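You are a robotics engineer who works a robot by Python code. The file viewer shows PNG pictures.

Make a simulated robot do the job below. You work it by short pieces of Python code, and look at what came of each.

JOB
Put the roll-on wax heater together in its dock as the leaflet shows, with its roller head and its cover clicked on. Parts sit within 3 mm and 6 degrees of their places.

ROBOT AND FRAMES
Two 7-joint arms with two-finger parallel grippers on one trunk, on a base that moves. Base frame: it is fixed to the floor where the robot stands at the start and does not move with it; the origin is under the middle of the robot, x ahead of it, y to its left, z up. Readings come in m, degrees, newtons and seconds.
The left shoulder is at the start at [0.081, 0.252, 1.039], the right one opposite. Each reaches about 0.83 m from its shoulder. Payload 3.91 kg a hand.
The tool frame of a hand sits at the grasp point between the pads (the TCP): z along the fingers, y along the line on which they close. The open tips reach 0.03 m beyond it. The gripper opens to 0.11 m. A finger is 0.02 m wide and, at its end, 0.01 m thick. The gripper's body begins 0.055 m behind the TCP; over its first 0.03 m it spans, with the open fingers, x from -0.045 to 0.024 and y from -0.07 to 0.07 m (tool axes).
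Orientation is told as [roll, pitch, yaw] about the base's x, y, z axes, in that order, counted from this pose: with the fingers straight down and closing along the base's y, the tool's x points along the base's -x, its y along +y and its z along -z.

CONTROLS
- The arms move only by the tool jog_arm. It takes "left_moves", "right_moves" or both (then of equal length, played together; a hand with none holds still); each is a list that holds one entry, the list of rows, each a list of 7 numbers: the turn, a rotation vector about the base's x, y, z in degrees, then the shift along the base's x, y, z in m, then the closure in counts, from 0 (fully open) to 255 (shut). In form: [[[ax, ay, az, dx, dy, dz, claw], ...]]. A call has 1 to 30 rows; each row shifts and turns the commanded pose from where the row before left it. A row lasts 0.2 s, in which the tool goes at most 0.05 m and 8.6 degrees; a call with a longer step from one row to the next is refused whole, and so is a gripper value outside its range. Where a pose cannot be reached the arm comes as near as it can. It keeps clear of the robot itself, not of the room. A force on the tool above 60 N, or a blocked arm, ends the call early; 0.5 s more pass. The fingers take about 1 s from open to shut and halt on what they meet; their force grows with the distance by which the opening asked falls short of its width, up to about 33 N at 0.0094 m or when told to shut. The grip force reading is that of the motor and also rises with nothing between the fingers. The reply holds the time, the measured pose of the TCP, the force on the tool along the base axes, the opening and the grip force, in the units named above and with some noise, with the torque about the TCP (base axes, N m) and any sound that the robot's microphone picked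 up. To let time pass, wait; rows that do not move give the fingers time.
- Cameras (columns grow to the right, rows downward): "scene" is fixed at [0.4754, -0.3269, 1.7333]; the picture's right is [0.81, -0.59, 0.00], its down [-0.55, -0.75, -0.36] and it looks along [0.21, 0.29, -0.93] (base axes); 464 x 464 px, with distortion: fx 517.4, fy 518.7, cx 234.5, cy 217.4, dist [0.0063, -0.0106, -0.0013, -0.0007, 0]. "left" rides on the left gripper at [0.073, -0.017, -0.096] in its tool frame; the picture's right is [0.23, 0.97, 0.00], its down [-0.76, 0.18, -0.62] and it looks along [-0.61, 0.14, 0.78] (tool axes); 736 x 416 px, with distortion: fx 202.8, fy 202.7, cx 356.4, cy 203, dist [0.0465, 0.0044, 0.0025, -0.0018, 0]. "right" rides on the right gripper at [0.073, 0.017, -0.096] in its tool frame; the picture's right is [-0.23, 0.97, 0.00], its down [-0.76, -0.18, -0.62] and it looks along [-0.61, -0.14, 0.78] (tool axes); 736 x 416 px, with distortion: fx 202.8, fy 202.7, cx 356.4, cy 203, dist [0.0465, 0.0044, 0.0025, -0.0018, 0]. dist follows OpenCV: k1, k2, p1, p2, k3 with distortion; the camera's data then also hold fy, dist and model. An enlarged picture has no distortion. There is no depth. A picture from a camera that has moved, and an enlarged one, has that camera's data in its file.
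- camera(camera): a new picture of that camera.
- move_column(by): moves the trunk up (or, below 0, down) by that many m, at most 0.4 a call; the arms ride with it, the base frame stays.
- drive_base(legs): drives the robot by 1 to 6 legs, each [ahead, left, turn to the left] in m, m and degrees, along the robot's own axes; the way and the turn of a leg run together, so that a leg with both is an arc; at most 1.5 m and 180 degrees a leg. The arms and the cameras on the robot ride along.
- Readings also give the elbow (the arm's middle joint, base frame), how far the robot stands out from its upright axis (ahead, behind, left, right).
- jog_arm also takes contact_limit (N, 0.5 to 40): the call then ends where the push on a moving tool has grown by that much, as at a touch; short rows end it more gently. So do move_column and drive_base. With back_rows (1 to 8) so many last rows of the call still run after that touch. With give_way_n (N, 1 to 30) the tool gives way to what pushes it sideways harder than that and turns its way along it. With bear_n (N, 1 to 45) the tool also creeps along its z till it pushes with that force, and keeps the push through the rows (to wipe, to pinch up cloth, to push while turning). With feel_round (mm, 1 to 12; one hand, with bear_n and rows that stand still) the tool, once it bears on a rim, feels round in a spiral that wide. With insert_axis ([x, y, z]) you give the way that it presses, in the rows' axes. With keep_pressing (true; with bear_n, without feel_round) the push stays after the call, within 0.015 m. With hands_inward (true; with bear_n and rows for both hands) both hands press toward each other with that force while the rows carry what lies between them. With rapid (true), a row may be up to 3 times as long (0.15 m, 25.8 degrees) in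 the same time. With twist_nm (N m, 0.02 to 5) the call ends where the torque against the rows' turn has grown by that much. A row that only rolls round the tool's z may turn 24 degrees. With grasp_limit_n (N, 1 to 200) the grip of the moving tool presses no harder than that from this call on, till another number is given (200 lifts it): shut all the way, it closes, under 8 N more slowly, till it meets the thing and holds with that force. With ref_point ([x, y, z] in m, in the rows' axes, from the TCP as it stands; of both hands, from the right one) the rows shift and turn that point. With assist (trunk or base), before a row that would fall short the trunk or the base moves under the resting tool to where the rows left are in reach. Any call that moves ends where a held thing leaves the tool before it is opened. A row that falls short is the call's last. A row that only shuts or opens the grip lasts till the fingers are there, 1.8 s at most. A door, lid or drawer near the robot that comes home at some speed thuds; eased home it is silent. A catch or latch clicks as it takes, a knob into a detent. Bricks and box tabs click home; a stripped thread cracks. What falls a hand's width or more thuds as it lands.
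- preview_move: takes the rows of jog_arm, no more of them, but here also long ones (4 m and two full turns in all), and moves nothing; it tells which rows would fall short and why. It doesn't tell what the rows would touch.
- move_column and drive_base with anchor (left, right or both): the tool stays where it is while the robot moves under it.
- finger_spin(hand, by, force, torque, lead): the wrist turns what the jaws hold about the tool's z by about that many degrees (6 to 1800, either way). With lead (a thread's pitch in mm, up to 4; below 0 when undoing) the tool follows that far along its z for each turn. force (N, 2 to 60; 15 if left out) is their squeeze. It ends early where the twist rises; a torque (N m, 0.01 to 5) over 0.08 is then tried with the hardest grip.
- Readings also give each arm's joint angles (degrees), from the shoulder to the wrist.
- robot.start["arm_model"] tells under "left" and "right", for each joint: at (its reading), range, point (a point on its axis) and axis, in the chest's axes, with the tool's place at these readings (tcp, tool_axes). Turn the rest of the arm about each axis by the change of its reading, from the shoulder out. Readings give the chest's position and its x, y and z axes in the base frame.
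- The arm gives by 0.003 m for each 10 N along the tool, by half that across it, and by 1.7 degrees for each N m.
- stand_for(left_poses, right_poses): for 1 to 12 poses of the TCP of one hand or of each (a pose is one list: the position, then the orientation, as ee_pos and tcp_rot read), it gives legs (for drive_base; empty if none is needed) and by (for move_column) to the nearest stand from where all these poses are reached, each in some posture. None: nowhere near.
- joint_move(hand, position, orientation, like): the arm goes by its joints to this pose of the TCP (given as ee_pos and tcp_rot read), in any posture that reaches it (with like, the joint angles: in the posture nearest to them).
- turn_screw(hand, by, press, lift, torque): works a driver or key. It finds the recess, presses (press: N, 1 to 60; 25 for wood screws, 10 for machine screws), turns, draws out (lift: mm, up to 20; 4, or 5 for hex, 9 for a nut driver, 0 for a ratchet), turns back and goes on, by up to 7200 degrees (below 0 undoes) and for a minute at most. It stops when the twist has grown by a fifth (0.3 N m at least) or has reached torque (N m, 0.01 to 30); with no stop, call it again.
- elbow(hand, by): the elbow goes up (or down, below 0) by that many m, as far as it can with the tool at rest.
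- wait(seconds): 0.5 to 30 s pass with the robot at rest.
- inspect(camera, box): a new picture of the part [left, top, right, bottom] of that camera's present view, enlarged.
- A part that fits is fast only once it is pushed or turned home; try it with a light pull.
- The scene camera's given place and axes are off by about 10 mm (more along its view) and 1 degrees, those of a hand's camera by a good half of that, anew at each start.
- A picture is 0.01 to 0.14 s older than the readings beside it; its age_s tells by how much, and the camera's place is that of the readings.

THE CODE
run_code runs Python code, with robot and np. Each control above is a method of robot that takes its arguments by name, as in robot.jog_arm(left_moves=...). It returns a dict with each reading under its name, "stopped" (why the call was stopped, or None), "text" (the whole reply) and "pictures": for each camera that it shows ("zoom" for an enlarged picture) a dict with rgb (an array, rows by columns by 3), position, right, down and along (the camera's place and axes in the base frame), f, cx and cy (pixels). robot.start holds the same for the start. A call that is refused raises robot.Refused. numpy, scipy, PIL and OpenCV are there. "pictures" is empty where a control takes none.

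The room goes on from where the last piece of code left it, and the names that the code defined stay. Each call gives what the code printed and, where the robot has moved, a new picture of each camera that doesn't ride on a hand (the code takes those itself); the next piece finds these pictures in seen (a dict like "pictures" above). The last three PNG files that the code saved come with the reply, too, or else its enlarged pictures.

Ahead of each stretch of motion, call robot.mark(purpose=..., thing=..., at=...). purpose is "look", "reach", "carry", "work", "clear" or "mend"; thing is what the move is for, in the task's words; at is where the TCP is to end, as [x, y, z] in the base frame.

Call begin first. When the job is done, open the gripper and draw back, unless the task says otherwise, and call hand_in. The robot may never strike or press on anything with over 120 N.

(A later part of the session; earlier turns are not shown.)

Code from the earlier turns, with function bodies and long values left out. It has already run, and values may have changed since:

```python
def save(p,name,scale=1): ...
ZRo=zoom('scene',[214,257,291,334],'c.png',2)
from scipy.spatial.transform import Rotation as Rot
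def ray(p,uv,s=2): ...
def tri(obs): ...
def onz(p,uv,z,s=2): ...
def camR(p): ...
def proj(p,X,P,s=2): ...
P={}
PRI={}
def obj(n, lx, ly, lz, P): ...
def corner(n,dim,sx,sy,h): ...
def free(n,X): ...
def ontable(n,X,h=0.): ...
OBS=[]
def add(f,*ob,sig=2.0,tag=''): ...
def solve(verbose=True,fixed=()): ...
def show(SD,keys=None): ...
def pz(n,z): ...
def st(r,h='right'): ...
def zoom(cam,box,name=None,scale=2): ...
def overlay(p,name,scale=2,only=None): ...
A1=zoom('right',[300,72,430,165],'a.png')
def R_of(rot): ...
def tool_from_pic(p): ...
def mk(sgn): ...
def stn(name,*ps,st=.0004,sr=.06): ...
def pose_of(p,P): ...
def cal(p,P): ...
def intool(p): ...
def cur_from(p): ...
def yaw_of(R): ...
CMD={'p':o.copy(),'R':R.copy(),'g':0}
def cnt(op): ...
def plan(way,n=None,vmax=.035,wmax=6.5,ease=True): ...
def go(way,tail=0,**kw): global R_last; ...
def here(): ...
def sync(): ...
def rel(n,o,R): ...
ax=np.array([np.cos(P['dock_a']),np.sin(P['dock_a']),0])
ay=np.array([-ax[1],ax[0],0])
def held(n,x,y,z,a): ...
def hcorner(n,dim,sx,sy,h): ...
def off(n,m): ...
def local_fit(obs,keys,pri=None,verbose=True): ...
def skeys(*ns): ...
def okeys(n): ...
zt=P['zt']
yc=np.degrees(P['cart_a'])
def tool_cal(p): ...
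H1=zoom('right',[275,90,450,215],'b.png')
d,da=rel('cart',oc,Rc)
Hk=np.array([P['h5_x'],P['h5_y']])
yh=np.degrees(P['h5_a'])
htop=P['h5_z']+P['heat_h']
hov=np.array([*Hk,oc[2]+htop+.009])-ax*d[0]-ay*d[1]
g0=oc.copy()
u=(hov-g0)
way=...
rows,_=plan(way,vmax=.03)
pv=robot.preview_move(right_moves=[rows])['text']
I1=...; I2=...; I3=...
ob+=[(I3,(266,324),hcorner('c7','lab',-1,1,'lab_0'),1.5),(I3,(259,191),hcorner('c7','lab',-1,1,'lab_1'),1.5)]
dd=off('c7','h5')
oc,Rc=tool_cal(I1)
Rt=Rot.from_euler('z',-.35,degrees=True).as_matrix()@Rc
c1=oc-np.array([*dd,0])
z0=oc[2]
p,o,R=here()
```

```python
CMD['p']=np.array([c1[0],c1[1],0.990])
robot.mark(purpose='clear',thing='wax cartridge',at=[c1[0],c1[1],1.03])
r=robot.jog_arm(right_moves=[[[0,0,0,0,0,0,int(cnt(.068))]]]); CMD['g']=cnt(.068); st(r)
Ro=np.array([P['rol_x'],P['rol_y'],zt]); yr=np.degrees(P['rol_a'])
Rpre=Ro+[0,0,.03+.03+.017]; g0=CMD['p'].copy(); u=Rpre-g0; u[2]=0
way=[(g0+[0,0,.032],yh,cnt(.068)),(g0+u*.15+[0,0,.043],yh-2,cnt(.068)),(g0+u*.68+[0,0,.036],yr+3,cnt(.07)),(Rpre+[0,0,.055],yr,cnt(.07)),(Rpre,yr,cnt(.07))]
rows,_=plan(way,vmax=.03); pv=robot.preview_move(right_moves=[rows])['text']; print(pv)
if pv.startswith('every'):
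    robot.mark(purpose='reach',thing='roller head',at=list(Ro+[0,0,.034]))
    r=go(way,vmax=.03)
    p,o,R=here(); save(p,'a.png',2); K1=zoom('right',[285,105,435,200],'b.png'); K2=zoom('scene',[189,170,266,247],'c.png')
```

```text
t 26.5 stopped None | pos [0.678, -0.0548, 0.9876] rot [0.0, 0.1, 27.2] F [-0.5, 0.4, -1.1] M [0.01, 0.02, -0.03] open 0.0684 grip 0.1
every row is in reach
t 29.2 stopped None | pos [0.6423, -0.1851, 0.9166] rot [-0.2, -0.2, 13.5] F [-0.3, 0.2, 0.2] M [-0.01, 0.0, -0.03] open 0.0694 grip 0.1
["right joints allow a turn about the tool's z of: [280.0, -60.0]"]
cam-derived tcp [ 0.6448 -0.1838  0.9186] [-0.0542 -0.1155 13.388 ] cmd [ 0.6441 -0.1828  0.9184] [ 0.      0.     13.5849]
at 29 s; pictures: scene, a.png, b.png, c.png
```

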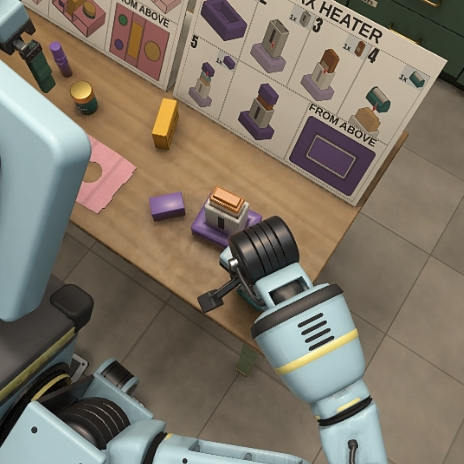

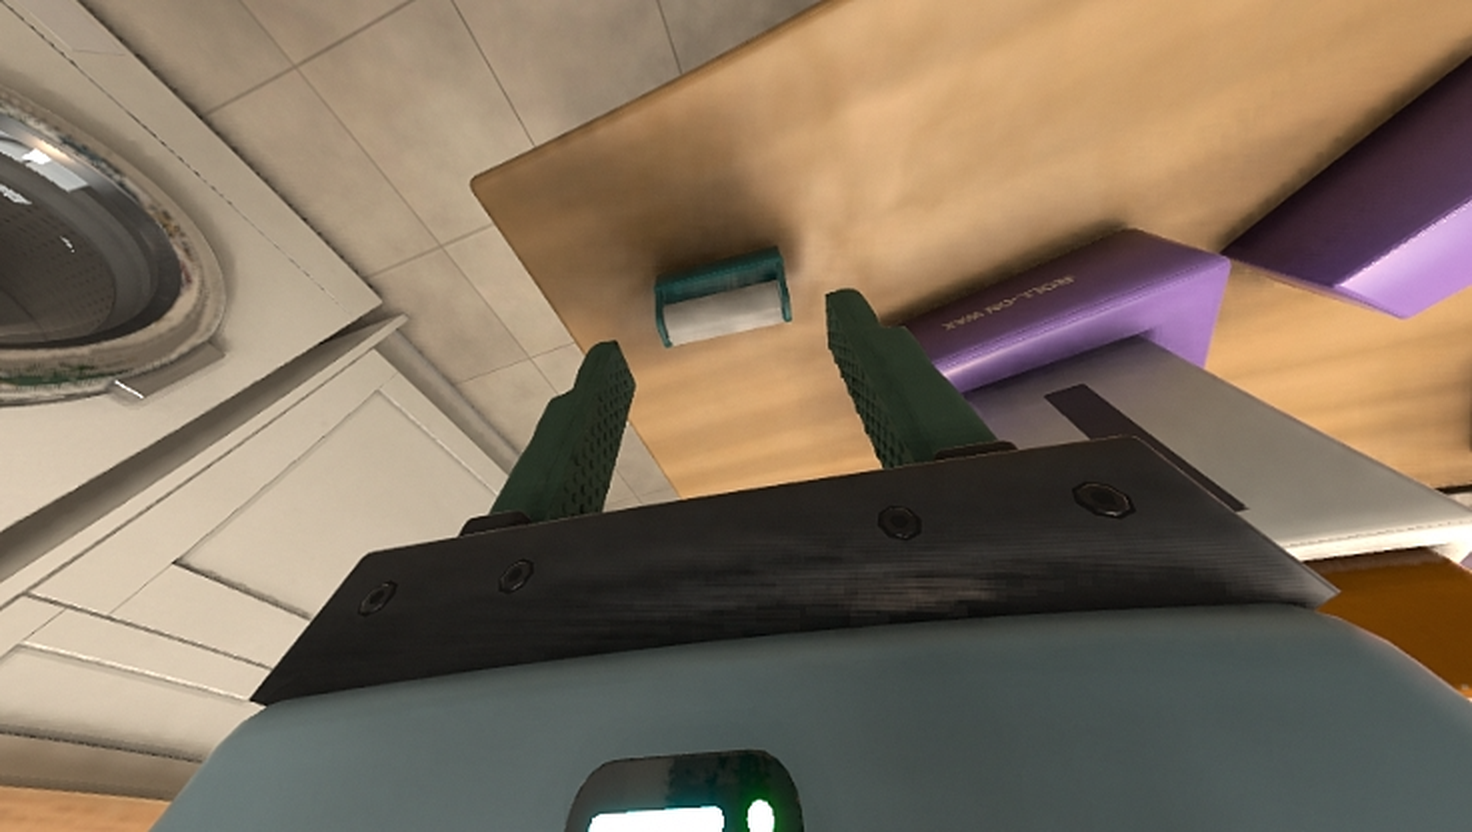

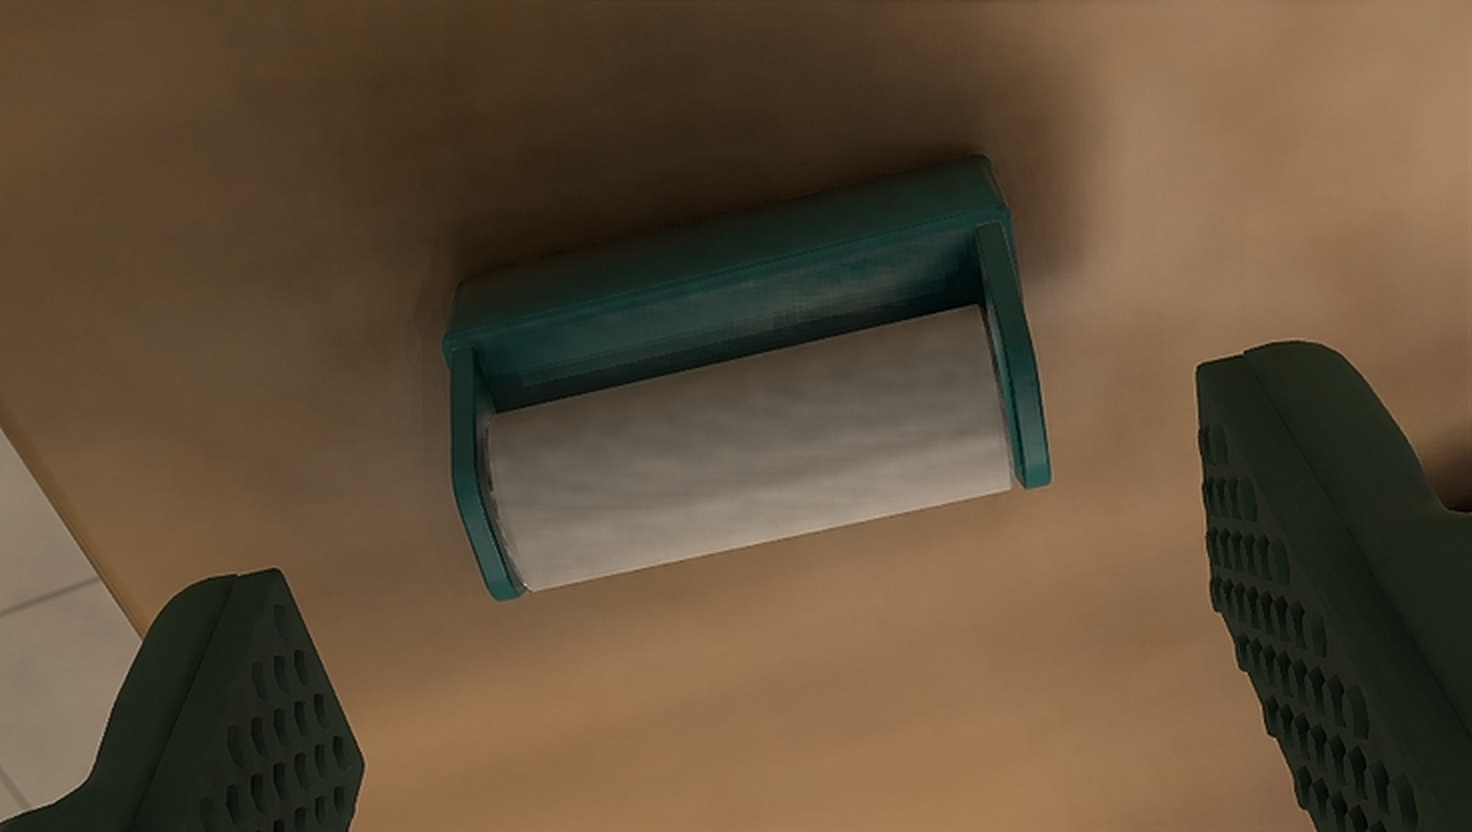

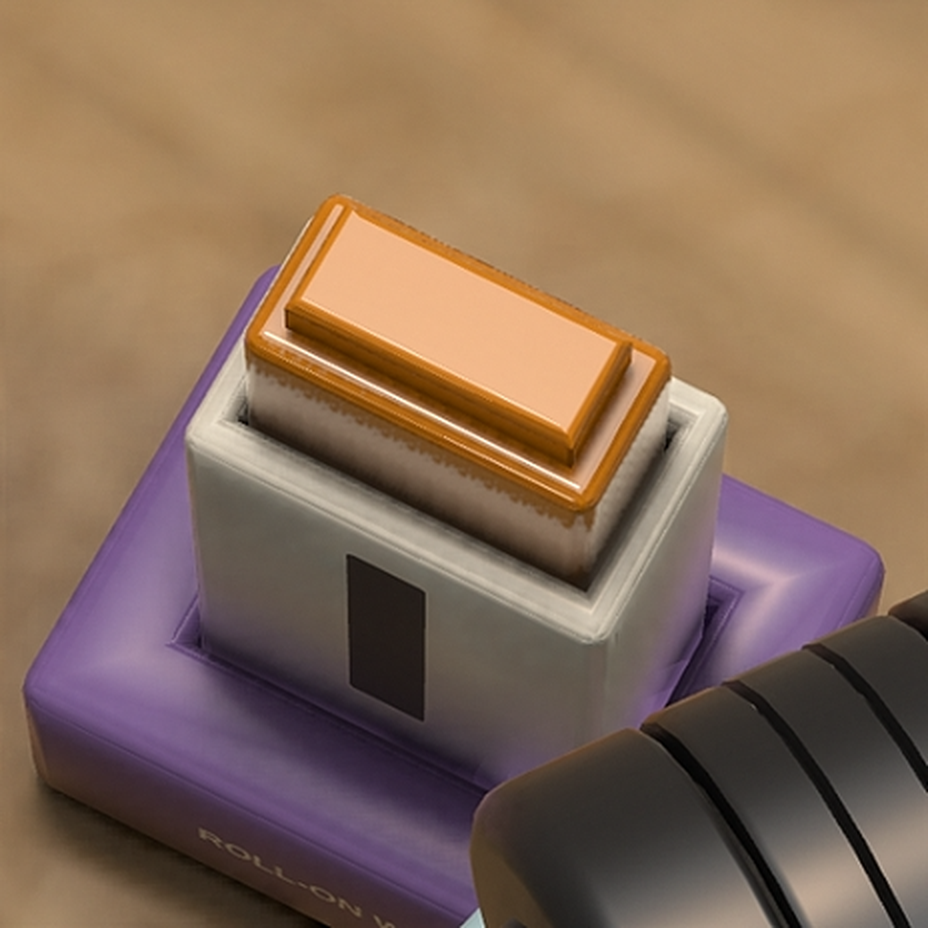

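```python
K3=zoom('left',[0,0,260,147],'a.png'); K4=zoom('right',[440,100,736,300],'b.png')
stn('r8',K1,K4,st=.001,sr=.1)
P.update(cki_w=.045,cki_d=.022,cko_w=.05,cko_d=.022)
obr=[(o[0],o[1],o[2],o[3]) for o in OBS if o[4] in('ro','rt') or (o[4]=='r1')]
obr+=[(K1,(990,152),corner('rol','ro',-1,1,0),4),(K1,(459,281),corner('rol','ro',-1,-1,0),4),(K1,(1012,208),corner('rol','ro',-1,1,'rol_h'),5),(K1,(440,344),corner('rol','ro',-1,-1,'rol_h'),5)]
obr+=[(K1,(976,227),corner('rol','cki',-1,1,'rol_h'),2),(K1,(473,347),corner('rol','cki',-1,-1,'rol_h'),2),(ZRo,(291,408),corner('rol','cki',-1,1,'rol_h'),2),(ZRo,(535,621),corner('rol','cki',-1,-1,'rol_h'),2)]
obr+=[(K1,(1001,221),corner('rol','cko',-1,1,'rol_h'),2),(K1,(450,351),corner('rol','cko',-1,-1,'rol_h'),2),(ZRo,(546,627),corner('rol','cko',-1,-1,'rol_h'),2),(A1,(112,209),corner('rol','cki',-1,1,'rol_h'),3)]
local_fit(obr,['rol_x','rol_y','rol_a','rol_h','ro_w','ro_d','cki_w','cki_d','cko_w','cko_d']+skeys('r8'))
oc,Rc=tool_cal(K1); print(oc,yaw_of(Rc),rel('rol',oc,Rc))
held('c8',P['h5_x'],P['h5_y'],.030,P['h5_a']); PRI['c8_z']=(.030,.0007)
ob=[(K2,(285,327),hcorner('c8','nk',-1,1,'cart_h'),2),(K2,(572,467),hcorner('c8','nk',-1,-1,'cart_h'),2),(K2,(632,366),hcorner('c8','nk',1,-1,'cart_h'),2)]
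ob+=[(K2,uv,hcorner('c8','co',sx,sy,'cart_h'),4) for sx,sy,uv in ((-1,1,(241,343)),(1,1,(335,188)),(1,-1,(677,358)),(-1,-1,(589,512)))]
PRI['c8_tx']=(0,1e-4);PRI['c8_ty']=(0,1e-4)
local_fit(ob,okeys('c8')); off('c8','h5')
```

```text
res [ 0.2 -0.7  0.   0.7  0.1 -0.2  0.2  0.7  0.3  0.3 -0.3 -0.2 -0.2  0.   0.6  0.  -0.   0.4 -0.3  0.7 -0.2 -0.2 -0.6 -0.3 -0.5 -0.1 -0.5 -0.3 -0.5
 -0.2  0.3 -0.1  0.1 -0.1 -0.4 -0.2 -0.4 -0.4 -0.   0.   0.5  0.5 -0.2  1.5 -0.5  0.4]
rol_x 644.3±0.2; rol_y -182.8±0.2; rol_a 13.60°±0.18; rol_h 15.4±0.7; ro_w 51.4±0.3; ro_d 24.9±0.4; cki_w 45.4±0.3; cki_d 22.8±0.5; cko_w 49.6±0.3; cko_d 22.8±0.5; r8_st0 0.5±0.3; r8_st1 -0.3±0.4; r8_st2 0.0±0.8
[ 0.6445 -0.1833  0.9183] [-0.053  -0.1056 13.4118] (array([-0.0001,  0.0005]), np.float64(0.18540086158586355))
res [ 0.5  0.5  0.   1.5 -0.1 -0.4 -0.6 -1.3 -1.1 -1.   0.5 -0.7  0.2  0.1]
c8_x 678.8±0.2; c8_y -55.2±0.3; c8_z 29.9±0.7; c8_a 27.20°±0.37; c8_tx 0.0±0.1; c8_ty 0.0±0.1
c8 rel h5 depth,left mm [0.0389 0.0473] yaw -0.23399868073285177
at 29 s; pictures: a.png, b.png
```

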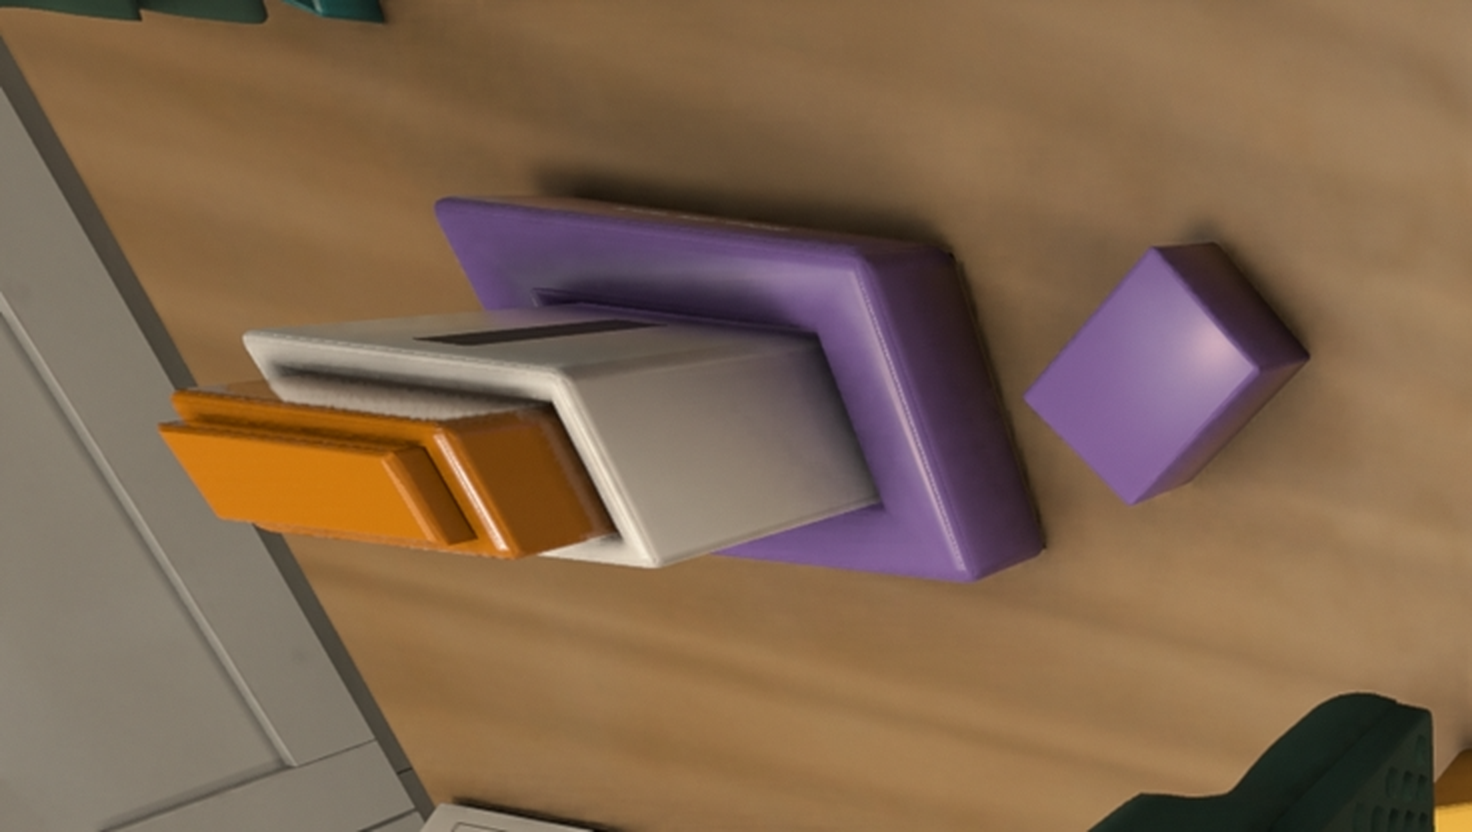

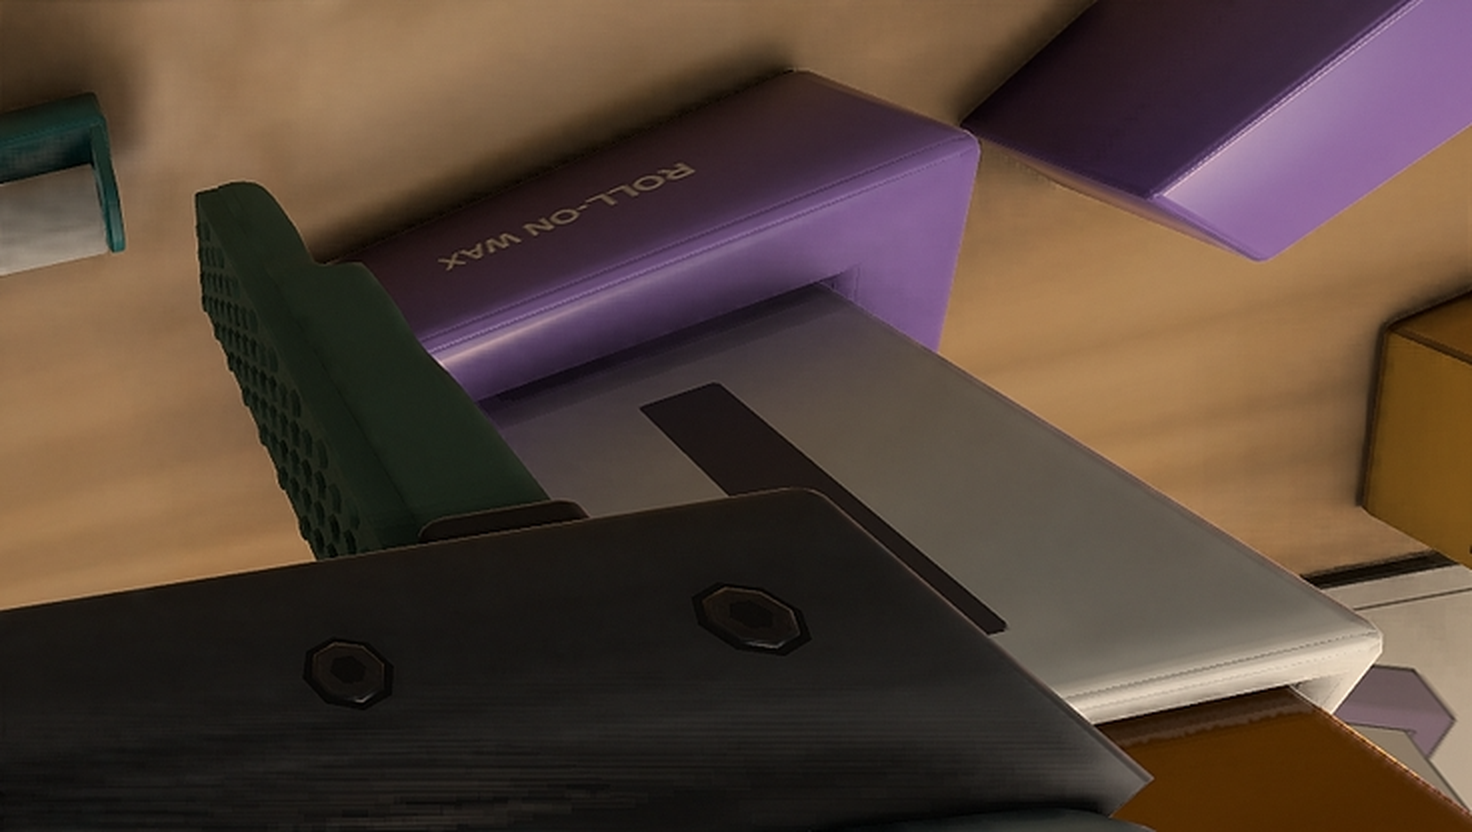

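```python
CMD['p']=oc.copy(); CMD['R']=Rc.copy()
Ro=np.array([P['rol_x'],P['rol_y'],zt]); yr=np.degrees(P['rol_a'])
Gr=Ro+[0,0,.0345]
r=go([(Gr+[0,0,.025],yr,cnt(.068)),(Gr,yr,cnt(.065))],vmax=.014)
r=robot.jog_arm(right_moves=[[[0,0,0,0,0,0,255]]],grasp_limit_n=200); CMD['g']=255; st(r)
p,o,R=here(); M1=zoom('right',[285,115,435,210],'b.png')
```

```text
t 30.9 stopped None | pos [0.6414, -0.1836, 0.8747] rot [-0.2, -0.1, 13.4] F [-0.8, -0.4, 0.2] M [-0.01, 0.0, -0.02] open 0.0653 grip 0.0
["right joints allow a turn about the tool's z of: [280.0, -60.0]"]
t 31.9 stopped None | pos [0.6414, -0.1835, 0.8748] rot [-0.2, -0.1, 13.4] F [0.2, 0.5, 0.2] M [-0.02, 0.0, -0.01] open 0.0512 grip 32.9
cam-derived tcp [ 0.6428 -0.1815  0.8763] [-0.0455 -0.101  13.4253] cmd [ 0.6443 -0.1828  0.8759] [ 0.      0.     13.5973]
at 32 s; pictures: scene, b.png
```

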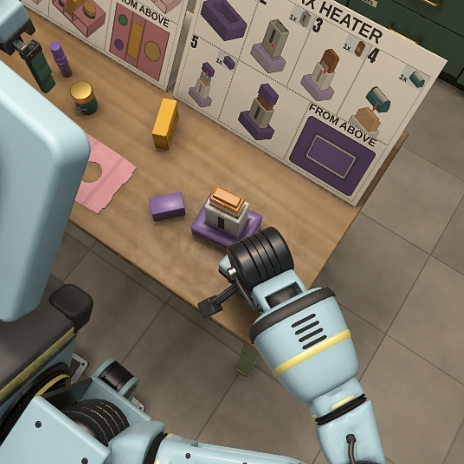

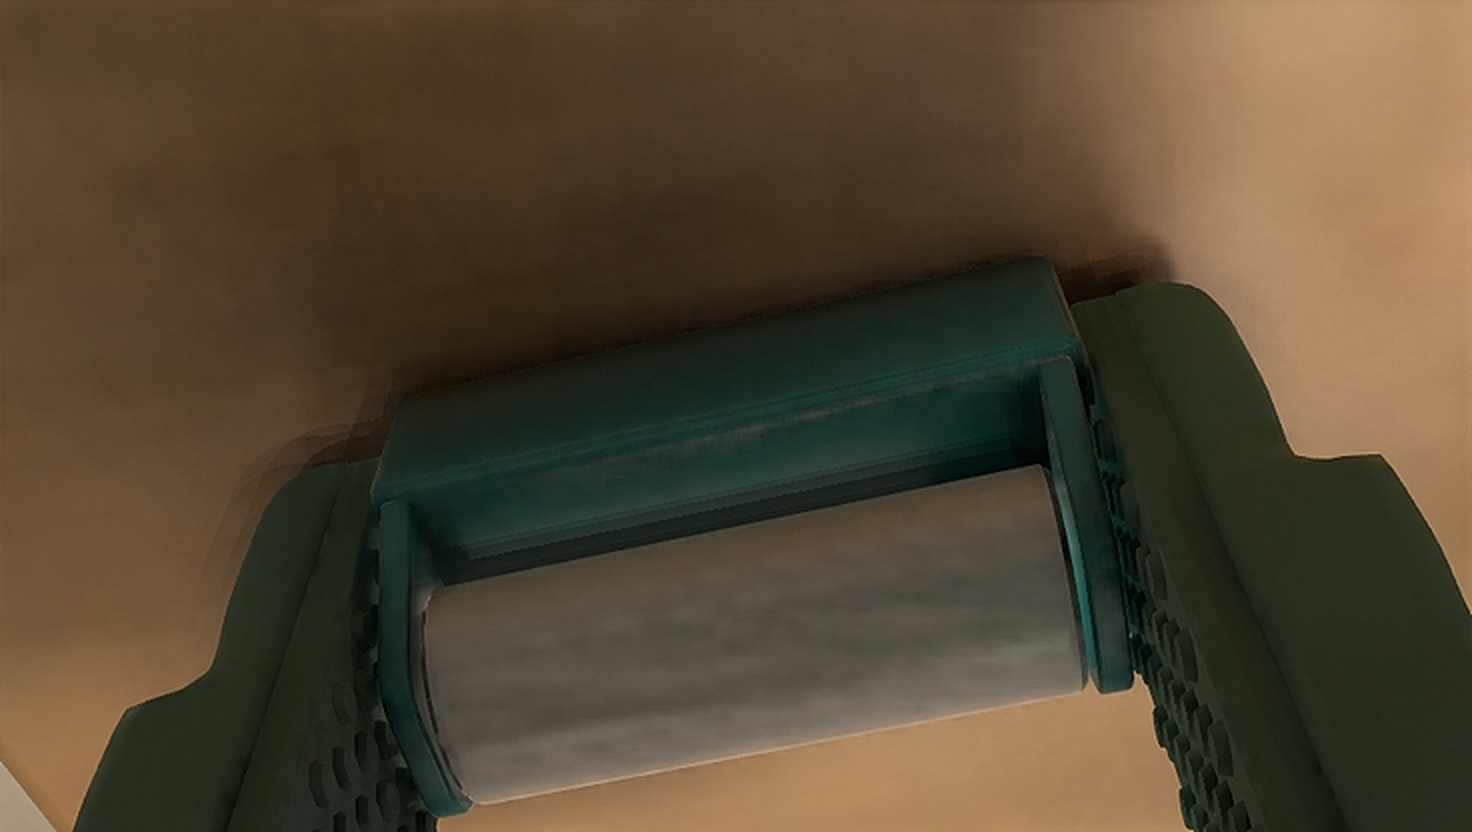

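```python
stn('r9',M1,st=.0015,sr=.1)
rolpts=[((1049,255),('ro',-1,1,0),4),((401,397),('ro',-1,-1,0),4),((1039,365),('cki',-1,1,'rol_h'),2),((409,500),('cki',-1,-1,'rol_h'),2),((1072,357),('cko',-1,1,'rol_h'),2),((381,505),('cko',-1,-1,'rol_h'),2)]
local_fit([(M1,uv,corner('rol',*a_),s) for uv,a_,s in rolpts],skeys('r9')); oc,Rc=tool_cal(M1); d,da=rel('rol',oc,Rc); print(oc,yaw_of(Rc),d,da)
CMD['p']=oc.copy(); CMD['R']=Rc.copy(); zrg=oc[2]
Ck=np.array([P['c8_x'],P['c8_y']]); yk=np.degrees(P['c8_a']); ntop=P['c8_z']+P['nk_h']
hov=np.array([*Ck,oc[2]+ntop+.006])-ax*d[0]-ay*d[1]
g0=oc.copy(); u=(hov-g0); u[2]=0
way=[(g0+[0,0,.07],yr+1,255),(g0+u*.12+[0,0,.13],yr+4,255),(g0+u*.4+[0,0,.162],yr+8,255),(g0+u*.8+[0,0,.164],yk-da-1,255),(hov,yk-da,255)]
rows,_=plan(way,vmax=.03); pv=robot.preview_move(right_moves=[rows])['text']; print(pv)
if pv.startswith('every'):
    robot.mark(purpose='carry',thing='roller head',at=[*Ck,oc[2]+P['c8_z']+P['cart_h']])
    r=go(way,vmax=.03)
    p,o,R=here(); N1=zoom('right',[275,85,445,205],'a.png'); N2=zoom('left',[0,30,160,120],'b.png'); N3=zoom('scene',[189,160,266,237],'c.png')
```

```text
res [-0.1 -1.  -1.5  0.4  0.5 -0.6  0.2  0.2 -0.7  0.   0.5  0.7]
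r9_st0 -1.3±0.2; r9_st1 0.8±0.2; r9_st2 0.0±0.4
[ 0.6435 -0.1828  0.8768] [-0.0999 -0.0971 13.4826] [ 0.0008 -0.0001] 0.1146933872503979
every row is in reach
t 34.8 stopped None | pos [0.675, -0.055, 1.0247] rot [0.3, -0.1, 27.0] F [0.8, 0.2, -0.5] M [-0.01, -0.04, 0.01] open 0.0512 grip 32.6
["right joints allow a turn about the tool's z of: [300.0, -50.0]"]
cam-derived tcp [ 0.678  -0.0533  1.0266] [ 0.2274  0.0198 27.0194] cmd [ 0.678  -0.0555  1.027 ] [ 0.      0.     27.0824]
at 35 s; pictures: scene, a.png, b.png, c.png
```

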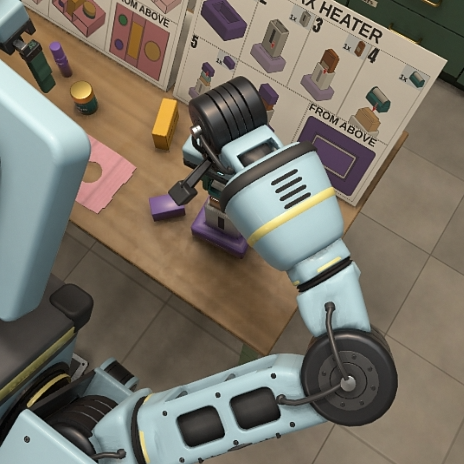

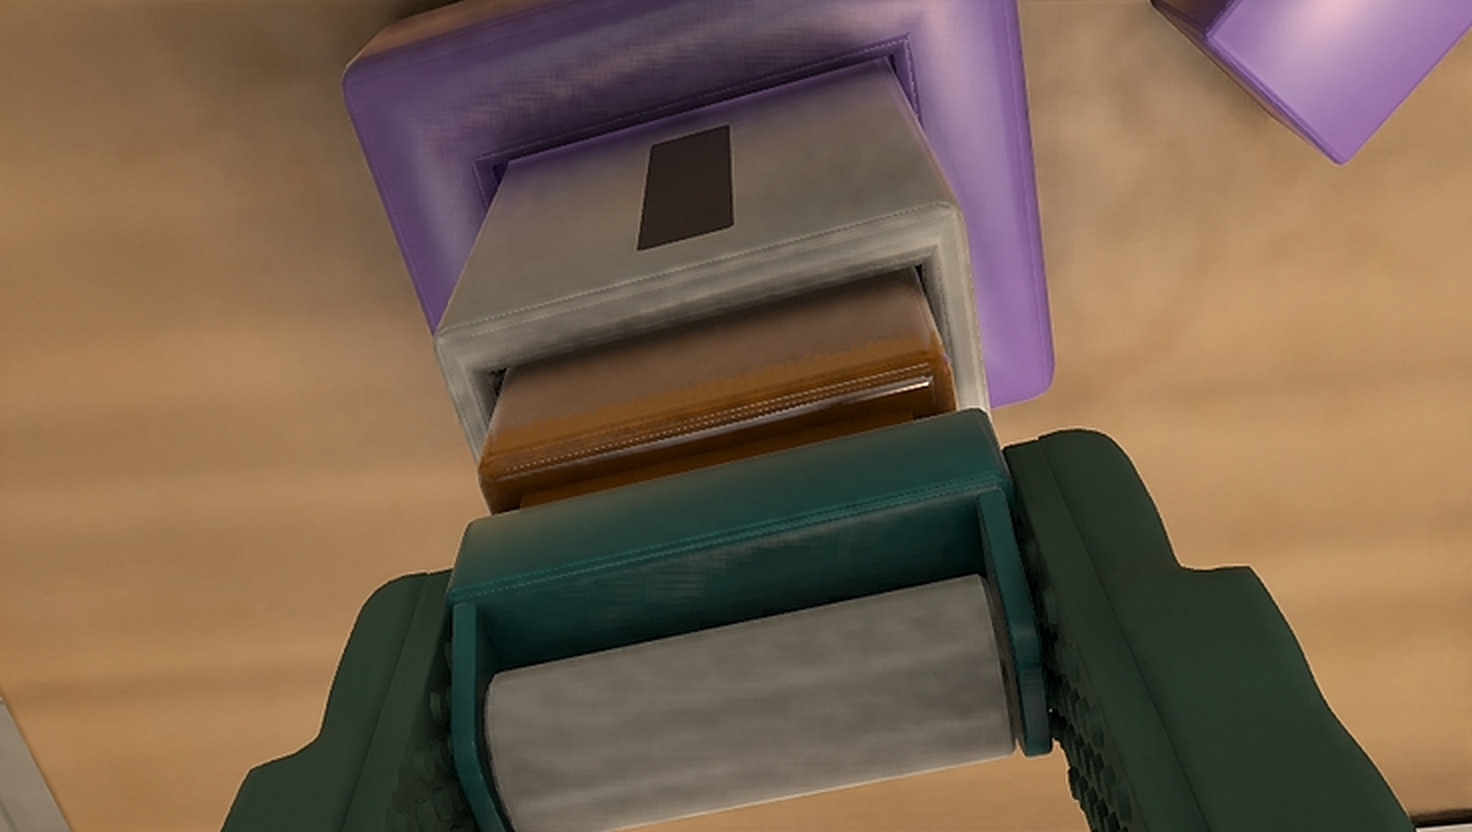

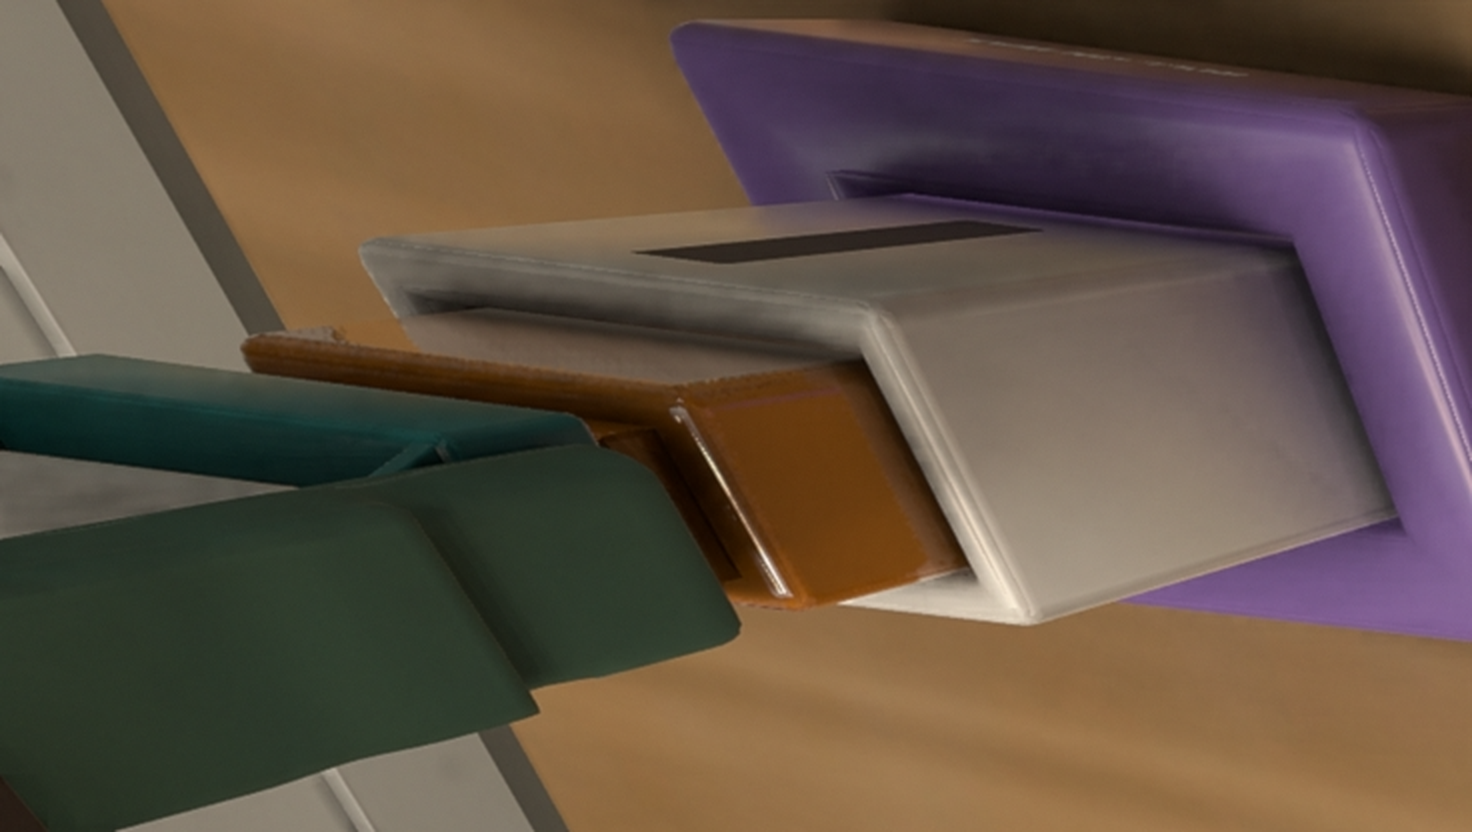

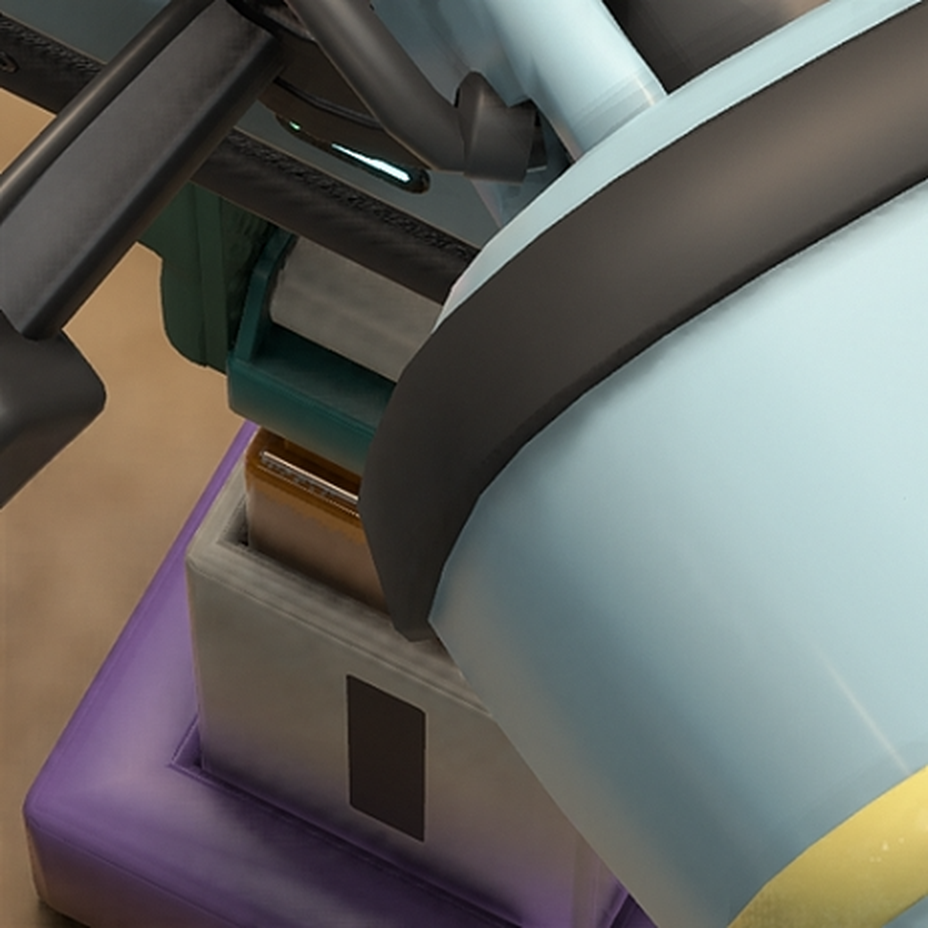

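```python
stn('r10',N1,st=.0015,sr=.1); stn('l10',N2,st=.001,sr=.1)
held('q',P['c8_x'],P['c8_y'],.150,P['c8_a']); PRI['q_tx']=(0,.005);PRI['q_ty']=(0,.005)
ob=[(N1,uv,hcorner('q',*a_),s) for uv,a_,s in [((986,405),('ro',-1,1,0),3),((468,521),('ro',-1,-1,0),3),((977,494),('cki',-1,1,'rol_h'),2),((475,603),('cki',-1,-1,'rol_h'),2),((1002,488),('cko',-1,1,'rol_h'),2),((453,606),('cko',-1,-1,'rol_h'),2)]]
ob+=[(N1,uv,hcorner('h5','win',-1,sy,h),1.2) for sy,h,uv in ((1,'win_0',(729,125)),(-1,'win_0',(652,144)),(1,'win_1',(734,225)),(-1,'win_1',(637,250)))]
ob+=[(N1,(909,34),corner('dock','dki',-1,1,'dock_h'),2.5),(N1,(472,159),corner('dock','dki',-1,-1,'dock_h'),2.5),(N1,(1342,166),corner('cov','cv',1,-1,'cov_h'),2.5),(N1,(1208,37),corner('cov','cv',-1,-1,'cov_h'),2.5)]
ob+=[(N1,(911,409),hcorner('c8','nk',-1,1,'cart_h'),3),(N1,(523,496),hcorner('c8','nk',-1,-1,'cart_h'),3)]
ob+=[(N2,uv,hcorner('h5','ho',sx,sy,'heat_h'),4) for sx,sy,uv in ((-1,1,(873,306)),(1,1,(1033,630)),(-1,-1,(351,244)))]
ob+=[(N2,(657,428),hcorner('c8','nk',-1,1,'cart_h'),2),(N2,(739,578),hcorner('c8','nk',1,1,'cart_h'),2),(N2,(828,170),corner('dock','dki',-1,-1,'dock_h'),3)]
ob+=[(N2,(579,414),hcorner('q','ro',-1,1,0),3),(N2,(92,353),hcorner('q','ro',-1,-1,0),8),(N2,(436,441),hcorner('q','cko',-1,1,'rol_h'),4)]
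ob+=[(N3,(228,410),hcorner('q','ro',-1,1,0),3),(N3,(250,362),hcorner('q','cki',-1,1,'rol_h'),2)]
local_fit(ob,okeys('q')+skeys('r10','l10')); dd=off('q','c8'); oc,Rc=tool_cal(N1); print(oc,yaw_of(Rc))
```

```text
res [-0.4 -0.3 -1.6  0.1  0.7 -0.1 -0.  -0.3  0.4  0.2 -0.   0.5 -0.1 -0.8  0.3  0.5 -0.9  0.5  1.  -0.  -0.3  2.   0.5  0.3  0.5 -0.3 -1.  -0.3 -0.1
 -1.7 -0.5 -0.8  0.1  0.4  0.2 -0.8 -0.5 -0.7 -0.5 -0.1  1.  -1.4 -0.6  0.9  0.3  0.7  0.1  0.  -0.3  1.9 -0.1  0.5 -0.2  1.8]
q_x 678.3±0.1; q_y -53.9±0.1; q_z 149.9±0.3; q_a 27.04°±0.24; q_tx -0.2±4.7; q_ty -3.2±4.5; r10_st0 -0.8±0.3; r10_st1 -0.5±0.3; r10_st2 -0.2±0.4; l10_st0 0.0±0.8; l10_st1 0.1±0.6; l10_st2 0.4±0.7
q rel c8 depth,left mm [0.1604 1.3872] yaw -0.15882303441163495
[ 0.6777 -0.0542  1.0265] [ 0.1805 -0.032  27.0441]
at 35 s; pictures: none, as the robot has not moved
```

```python
CMD['p']=oc.copy(); CMD['R']=Rc.copy(); z0=oc[2]
c1=oc-np.array([*dd,0]); Rt=R_of([0,0,27.2])
r=go([(c1+[0,0,-.002],Rt,255),(c1+[0,0,-.018],Rt,255)],vmax=.002,ease=False,contact_limit=6)
def measure_z(P_=None):
    p,o,R=here(); return o
o=measure_z(); print('travel',z0-o[2]); O1=zoom('right',[275,85,445,205],'a.png'); O2=zoom('left',[0,30,160,120],'b.png')
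```

```text
t 36.6 stopped stopped in row 7 (right hand): the force on the tool changed by as much as was asked; the commanded pose now lies on the row's line, as far along as the tool got | pos [0.6769, -0.0579, 1.0181] rot [0.0, 0.0, 27.5] F [0.1, 0.4, -0.7] M [0.03, 0.0, -0.02] open 0.0512 grip 32.8
["right joints allow a turn about the tool's z of: [300.0, -50.0]", "stopped in row 7 (right hand): the force on the tool changed by as much as was asked; the commanded pose now lies on the row's line, as far along as the tool got"]
cam-derived tcp [ 0.6785 -0.056   1.0192] [-0.0547  0.0716 27.5271] cmd [ 0.6782 -0.0555  1.0085] [ 0.   0.  27.2]
travel 0.007296624498150717
at 37 s; pictures: scene, a.png, b.png
```

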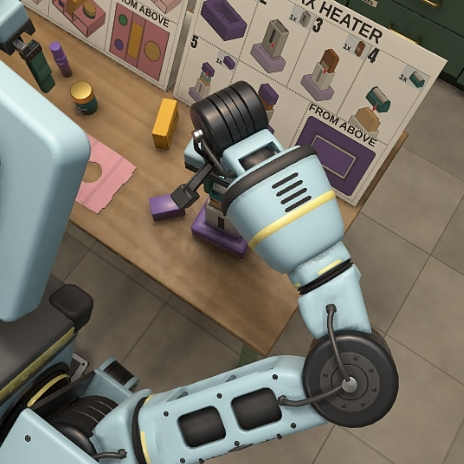

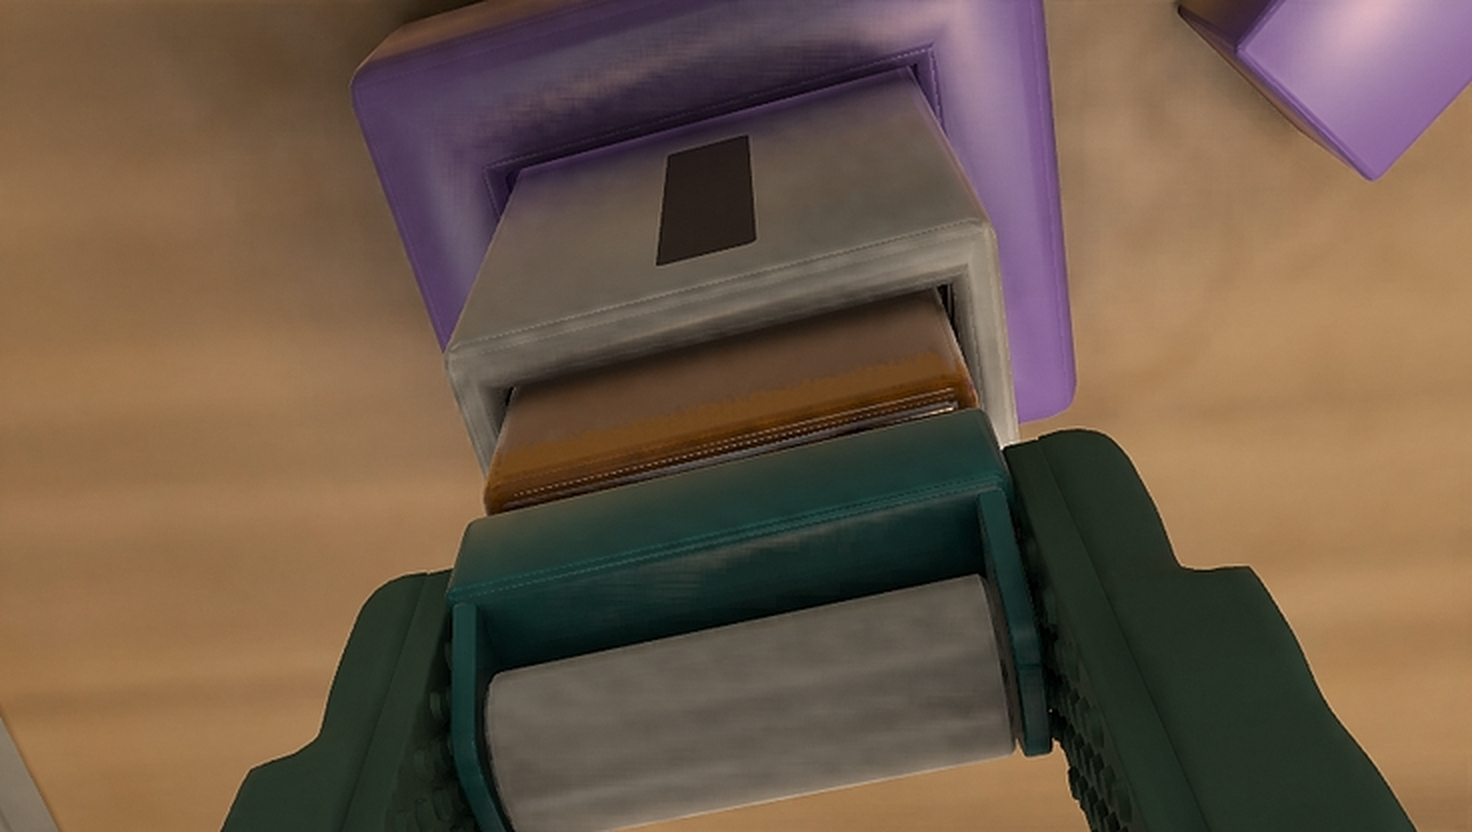

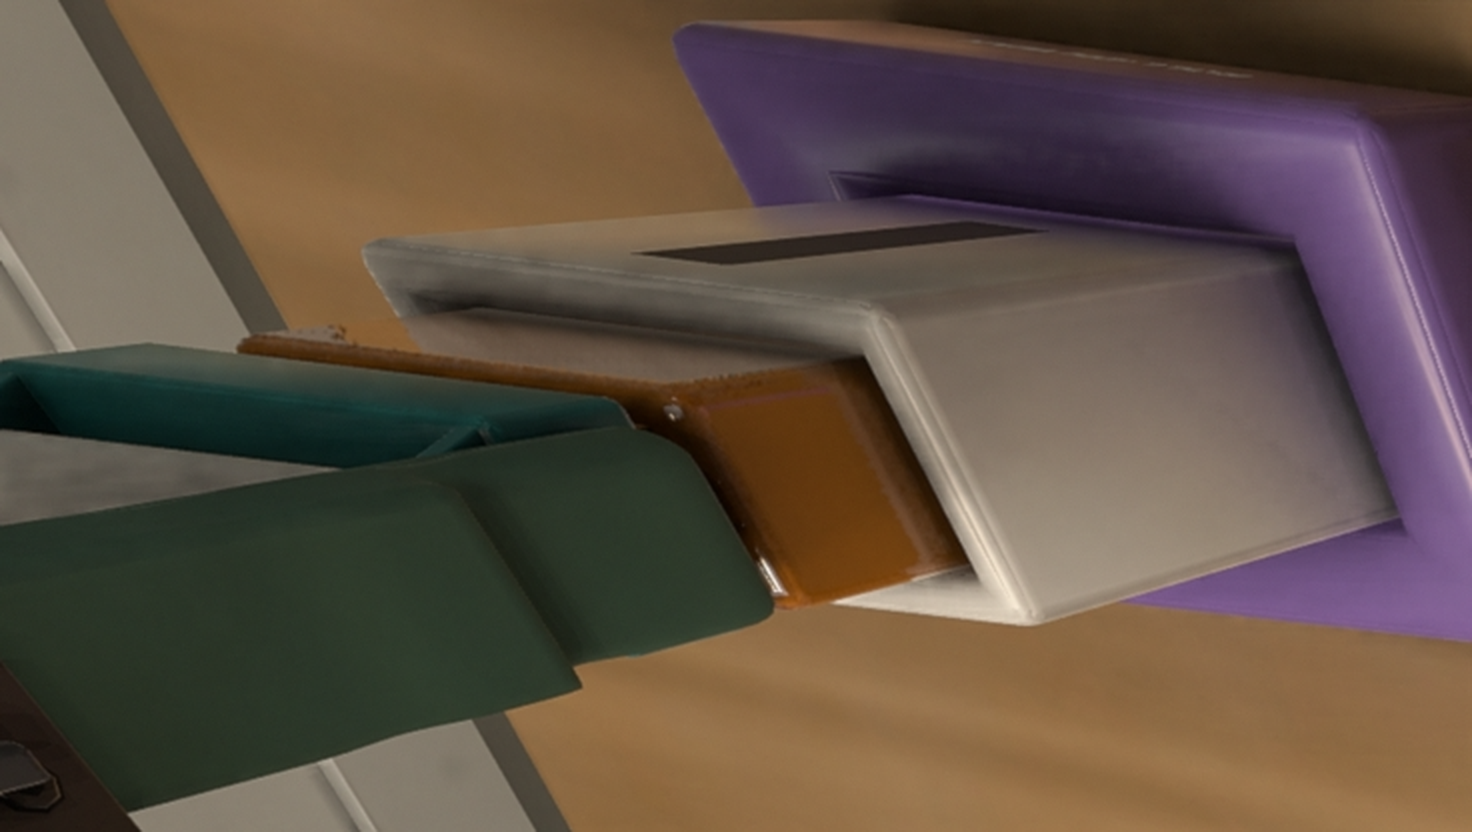

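```python
stn('r11',O1,st=.0015,sr=.1); stn('l11',O2,st=.001,sr=.1)
ob=[(O1,uv,hcorner('q',*a_),s) for uv,a_,s in [((986,407),('ro',-1,1,0),3),((468,522),('ro',-1,-1,0),3),((977,494),('cki',-1,1,'rol_h'),2),((475,603),('cki',-1,-1,'rol_h'),2),((1002,488),('cko',-1,1,'rol_h'),2),((453,606),('cko',-1,-1,'rol_h'),2)]]
ob+=[(O1,uv,hcorner('h5','win',-1,sy,h),1.2) for sy,h,uv in ((1,'win_0',(748,135)),(-1,'win_0',(668,155)),(1,'win_1',(756,240)),(-1,'win_1',(656,266)))]
ob+=[(O1,(933,43),corner('dock','dki',-1,1,'dock_h'),2.5),(O1,(482,167),corner('dock','dki',-1,-1,'dock_h'),2.5),(O1,(1373,182),corner('cov','cv',1,-1,'cov_h'),2.5),(O1,(1238,51),corner('cov','cv',-1,-1,'cov_h'),2.5)]
ob+=[(O2,uv,hcorner('h5','ho',sx,sy,'heat_h'),4) for sx,sy,uv in ((-1,1,(875,307)),(1,1,(1035,631)),(-1,-1,(353,245)))]
ob+=[(O2,(830,171),corner('dock','dki',-1,-1,'dock_h'),3),(O2,(619,399),hcorner('q','ro',-1,1,0),3),(O2,(146,343),hcorner('q','ro',-1,-1,0),8),(O2,(478,426),hcorner('q','cko',-1,1,'rol_h'),4)]
local_fit(ob,okeys('q')+skeys('r11','l11')); dd=off('q','c8'); oc,Rc=tool_cal(O1); print(oc,yaw_of(Rc))
for sy in (1,-1): print(proj(O1,hcorner('c8','co',-1,sy,'cart_h')(P),P),proj(N1,hcorner('c8','co',-1,sy,'cart_h')(P),P))
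```

```text
res [-0.3 -0.9 -1.4 -0.1  0.4 -0.2 -0.  -0.3  0.2  0.2  0.   0.6 -0.2 -0.6  0.7 -0.4 -0.9  1.2  0.5 -0.4 -0.3  2.3  0.9  0.2  0.6  0.1 -0.7 -0.7  0.2
  0.1  0.2 -1.1 -0.2 -0.9 -0.4  0.6 -0.1  0.   0.2  0.   0.3  1. ]
q_x 679.0±0.2; q_y -55.8±0.2; q_z 143.1±0.4; q_a 27.66°±0.24; q_tx -1.6±4.8; q_ty -2.8±4.5; r11_st0 -0.1±0.3; r11_st1 0.2±0.3; r11_st2 -0.4±0.4; l11_st0 -0.1±0.8; l11_st1 0.1±0.6; l11_st2 0.2±0.7
q rel c8 depth,left mm [-0.0734 -0.6576] yaw 0.4616945295034632
[ 0.6784 -0.0561  1.0197] [-0.0213  0.0586 27.5445]
[[984.0741 380.0809]] [[951.1099 354.3027]]
[[478.3179 492.0309]] [[466.3889 468.0912]]
at 37 s; pictures: none, as the robot has not moved
```

```python
CMD['p']=oc.copy(); CMD['R']=Rc.copy()
robot.mark(purpose='work',thing='roller head',at=[oc[0],oc[1],oc[2]-.006])
r=go([(oc+ay*.0004+[0,0,-.016],Rc,255)],vmax=.0016,ease=False,contact_limit=25)
o=measure_z(); print('travel',z0-o[2]); O3=zoom('right',[275,85,445,205],'a.png'); O4=zoom('left',[0,30,160,120],'b.png')
```

```text
t 39.0 stopped None | pos [0.6773, -0.0571, 1.0121] rot [0.0, -0.4, 27.5] F [1.0, -0.9, 21.6] M [-0.17, -0.09, 0.04] open 0.0512 grip 32.7
["right joints allow a turn about the tool's z of: [300.0, -50.0]", 'heard: snap']
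cam-derived tcp [ 0.6776 -0.056   1.0143] [-0.0448 -0.3358 27.3323] cmd [ 0.6782 -0.0557  1.0037] [-0.0213  0.0586 27.5445]
travel 0.012179050550033654
at 39 s; pictures: scene, a.png, b.png
```

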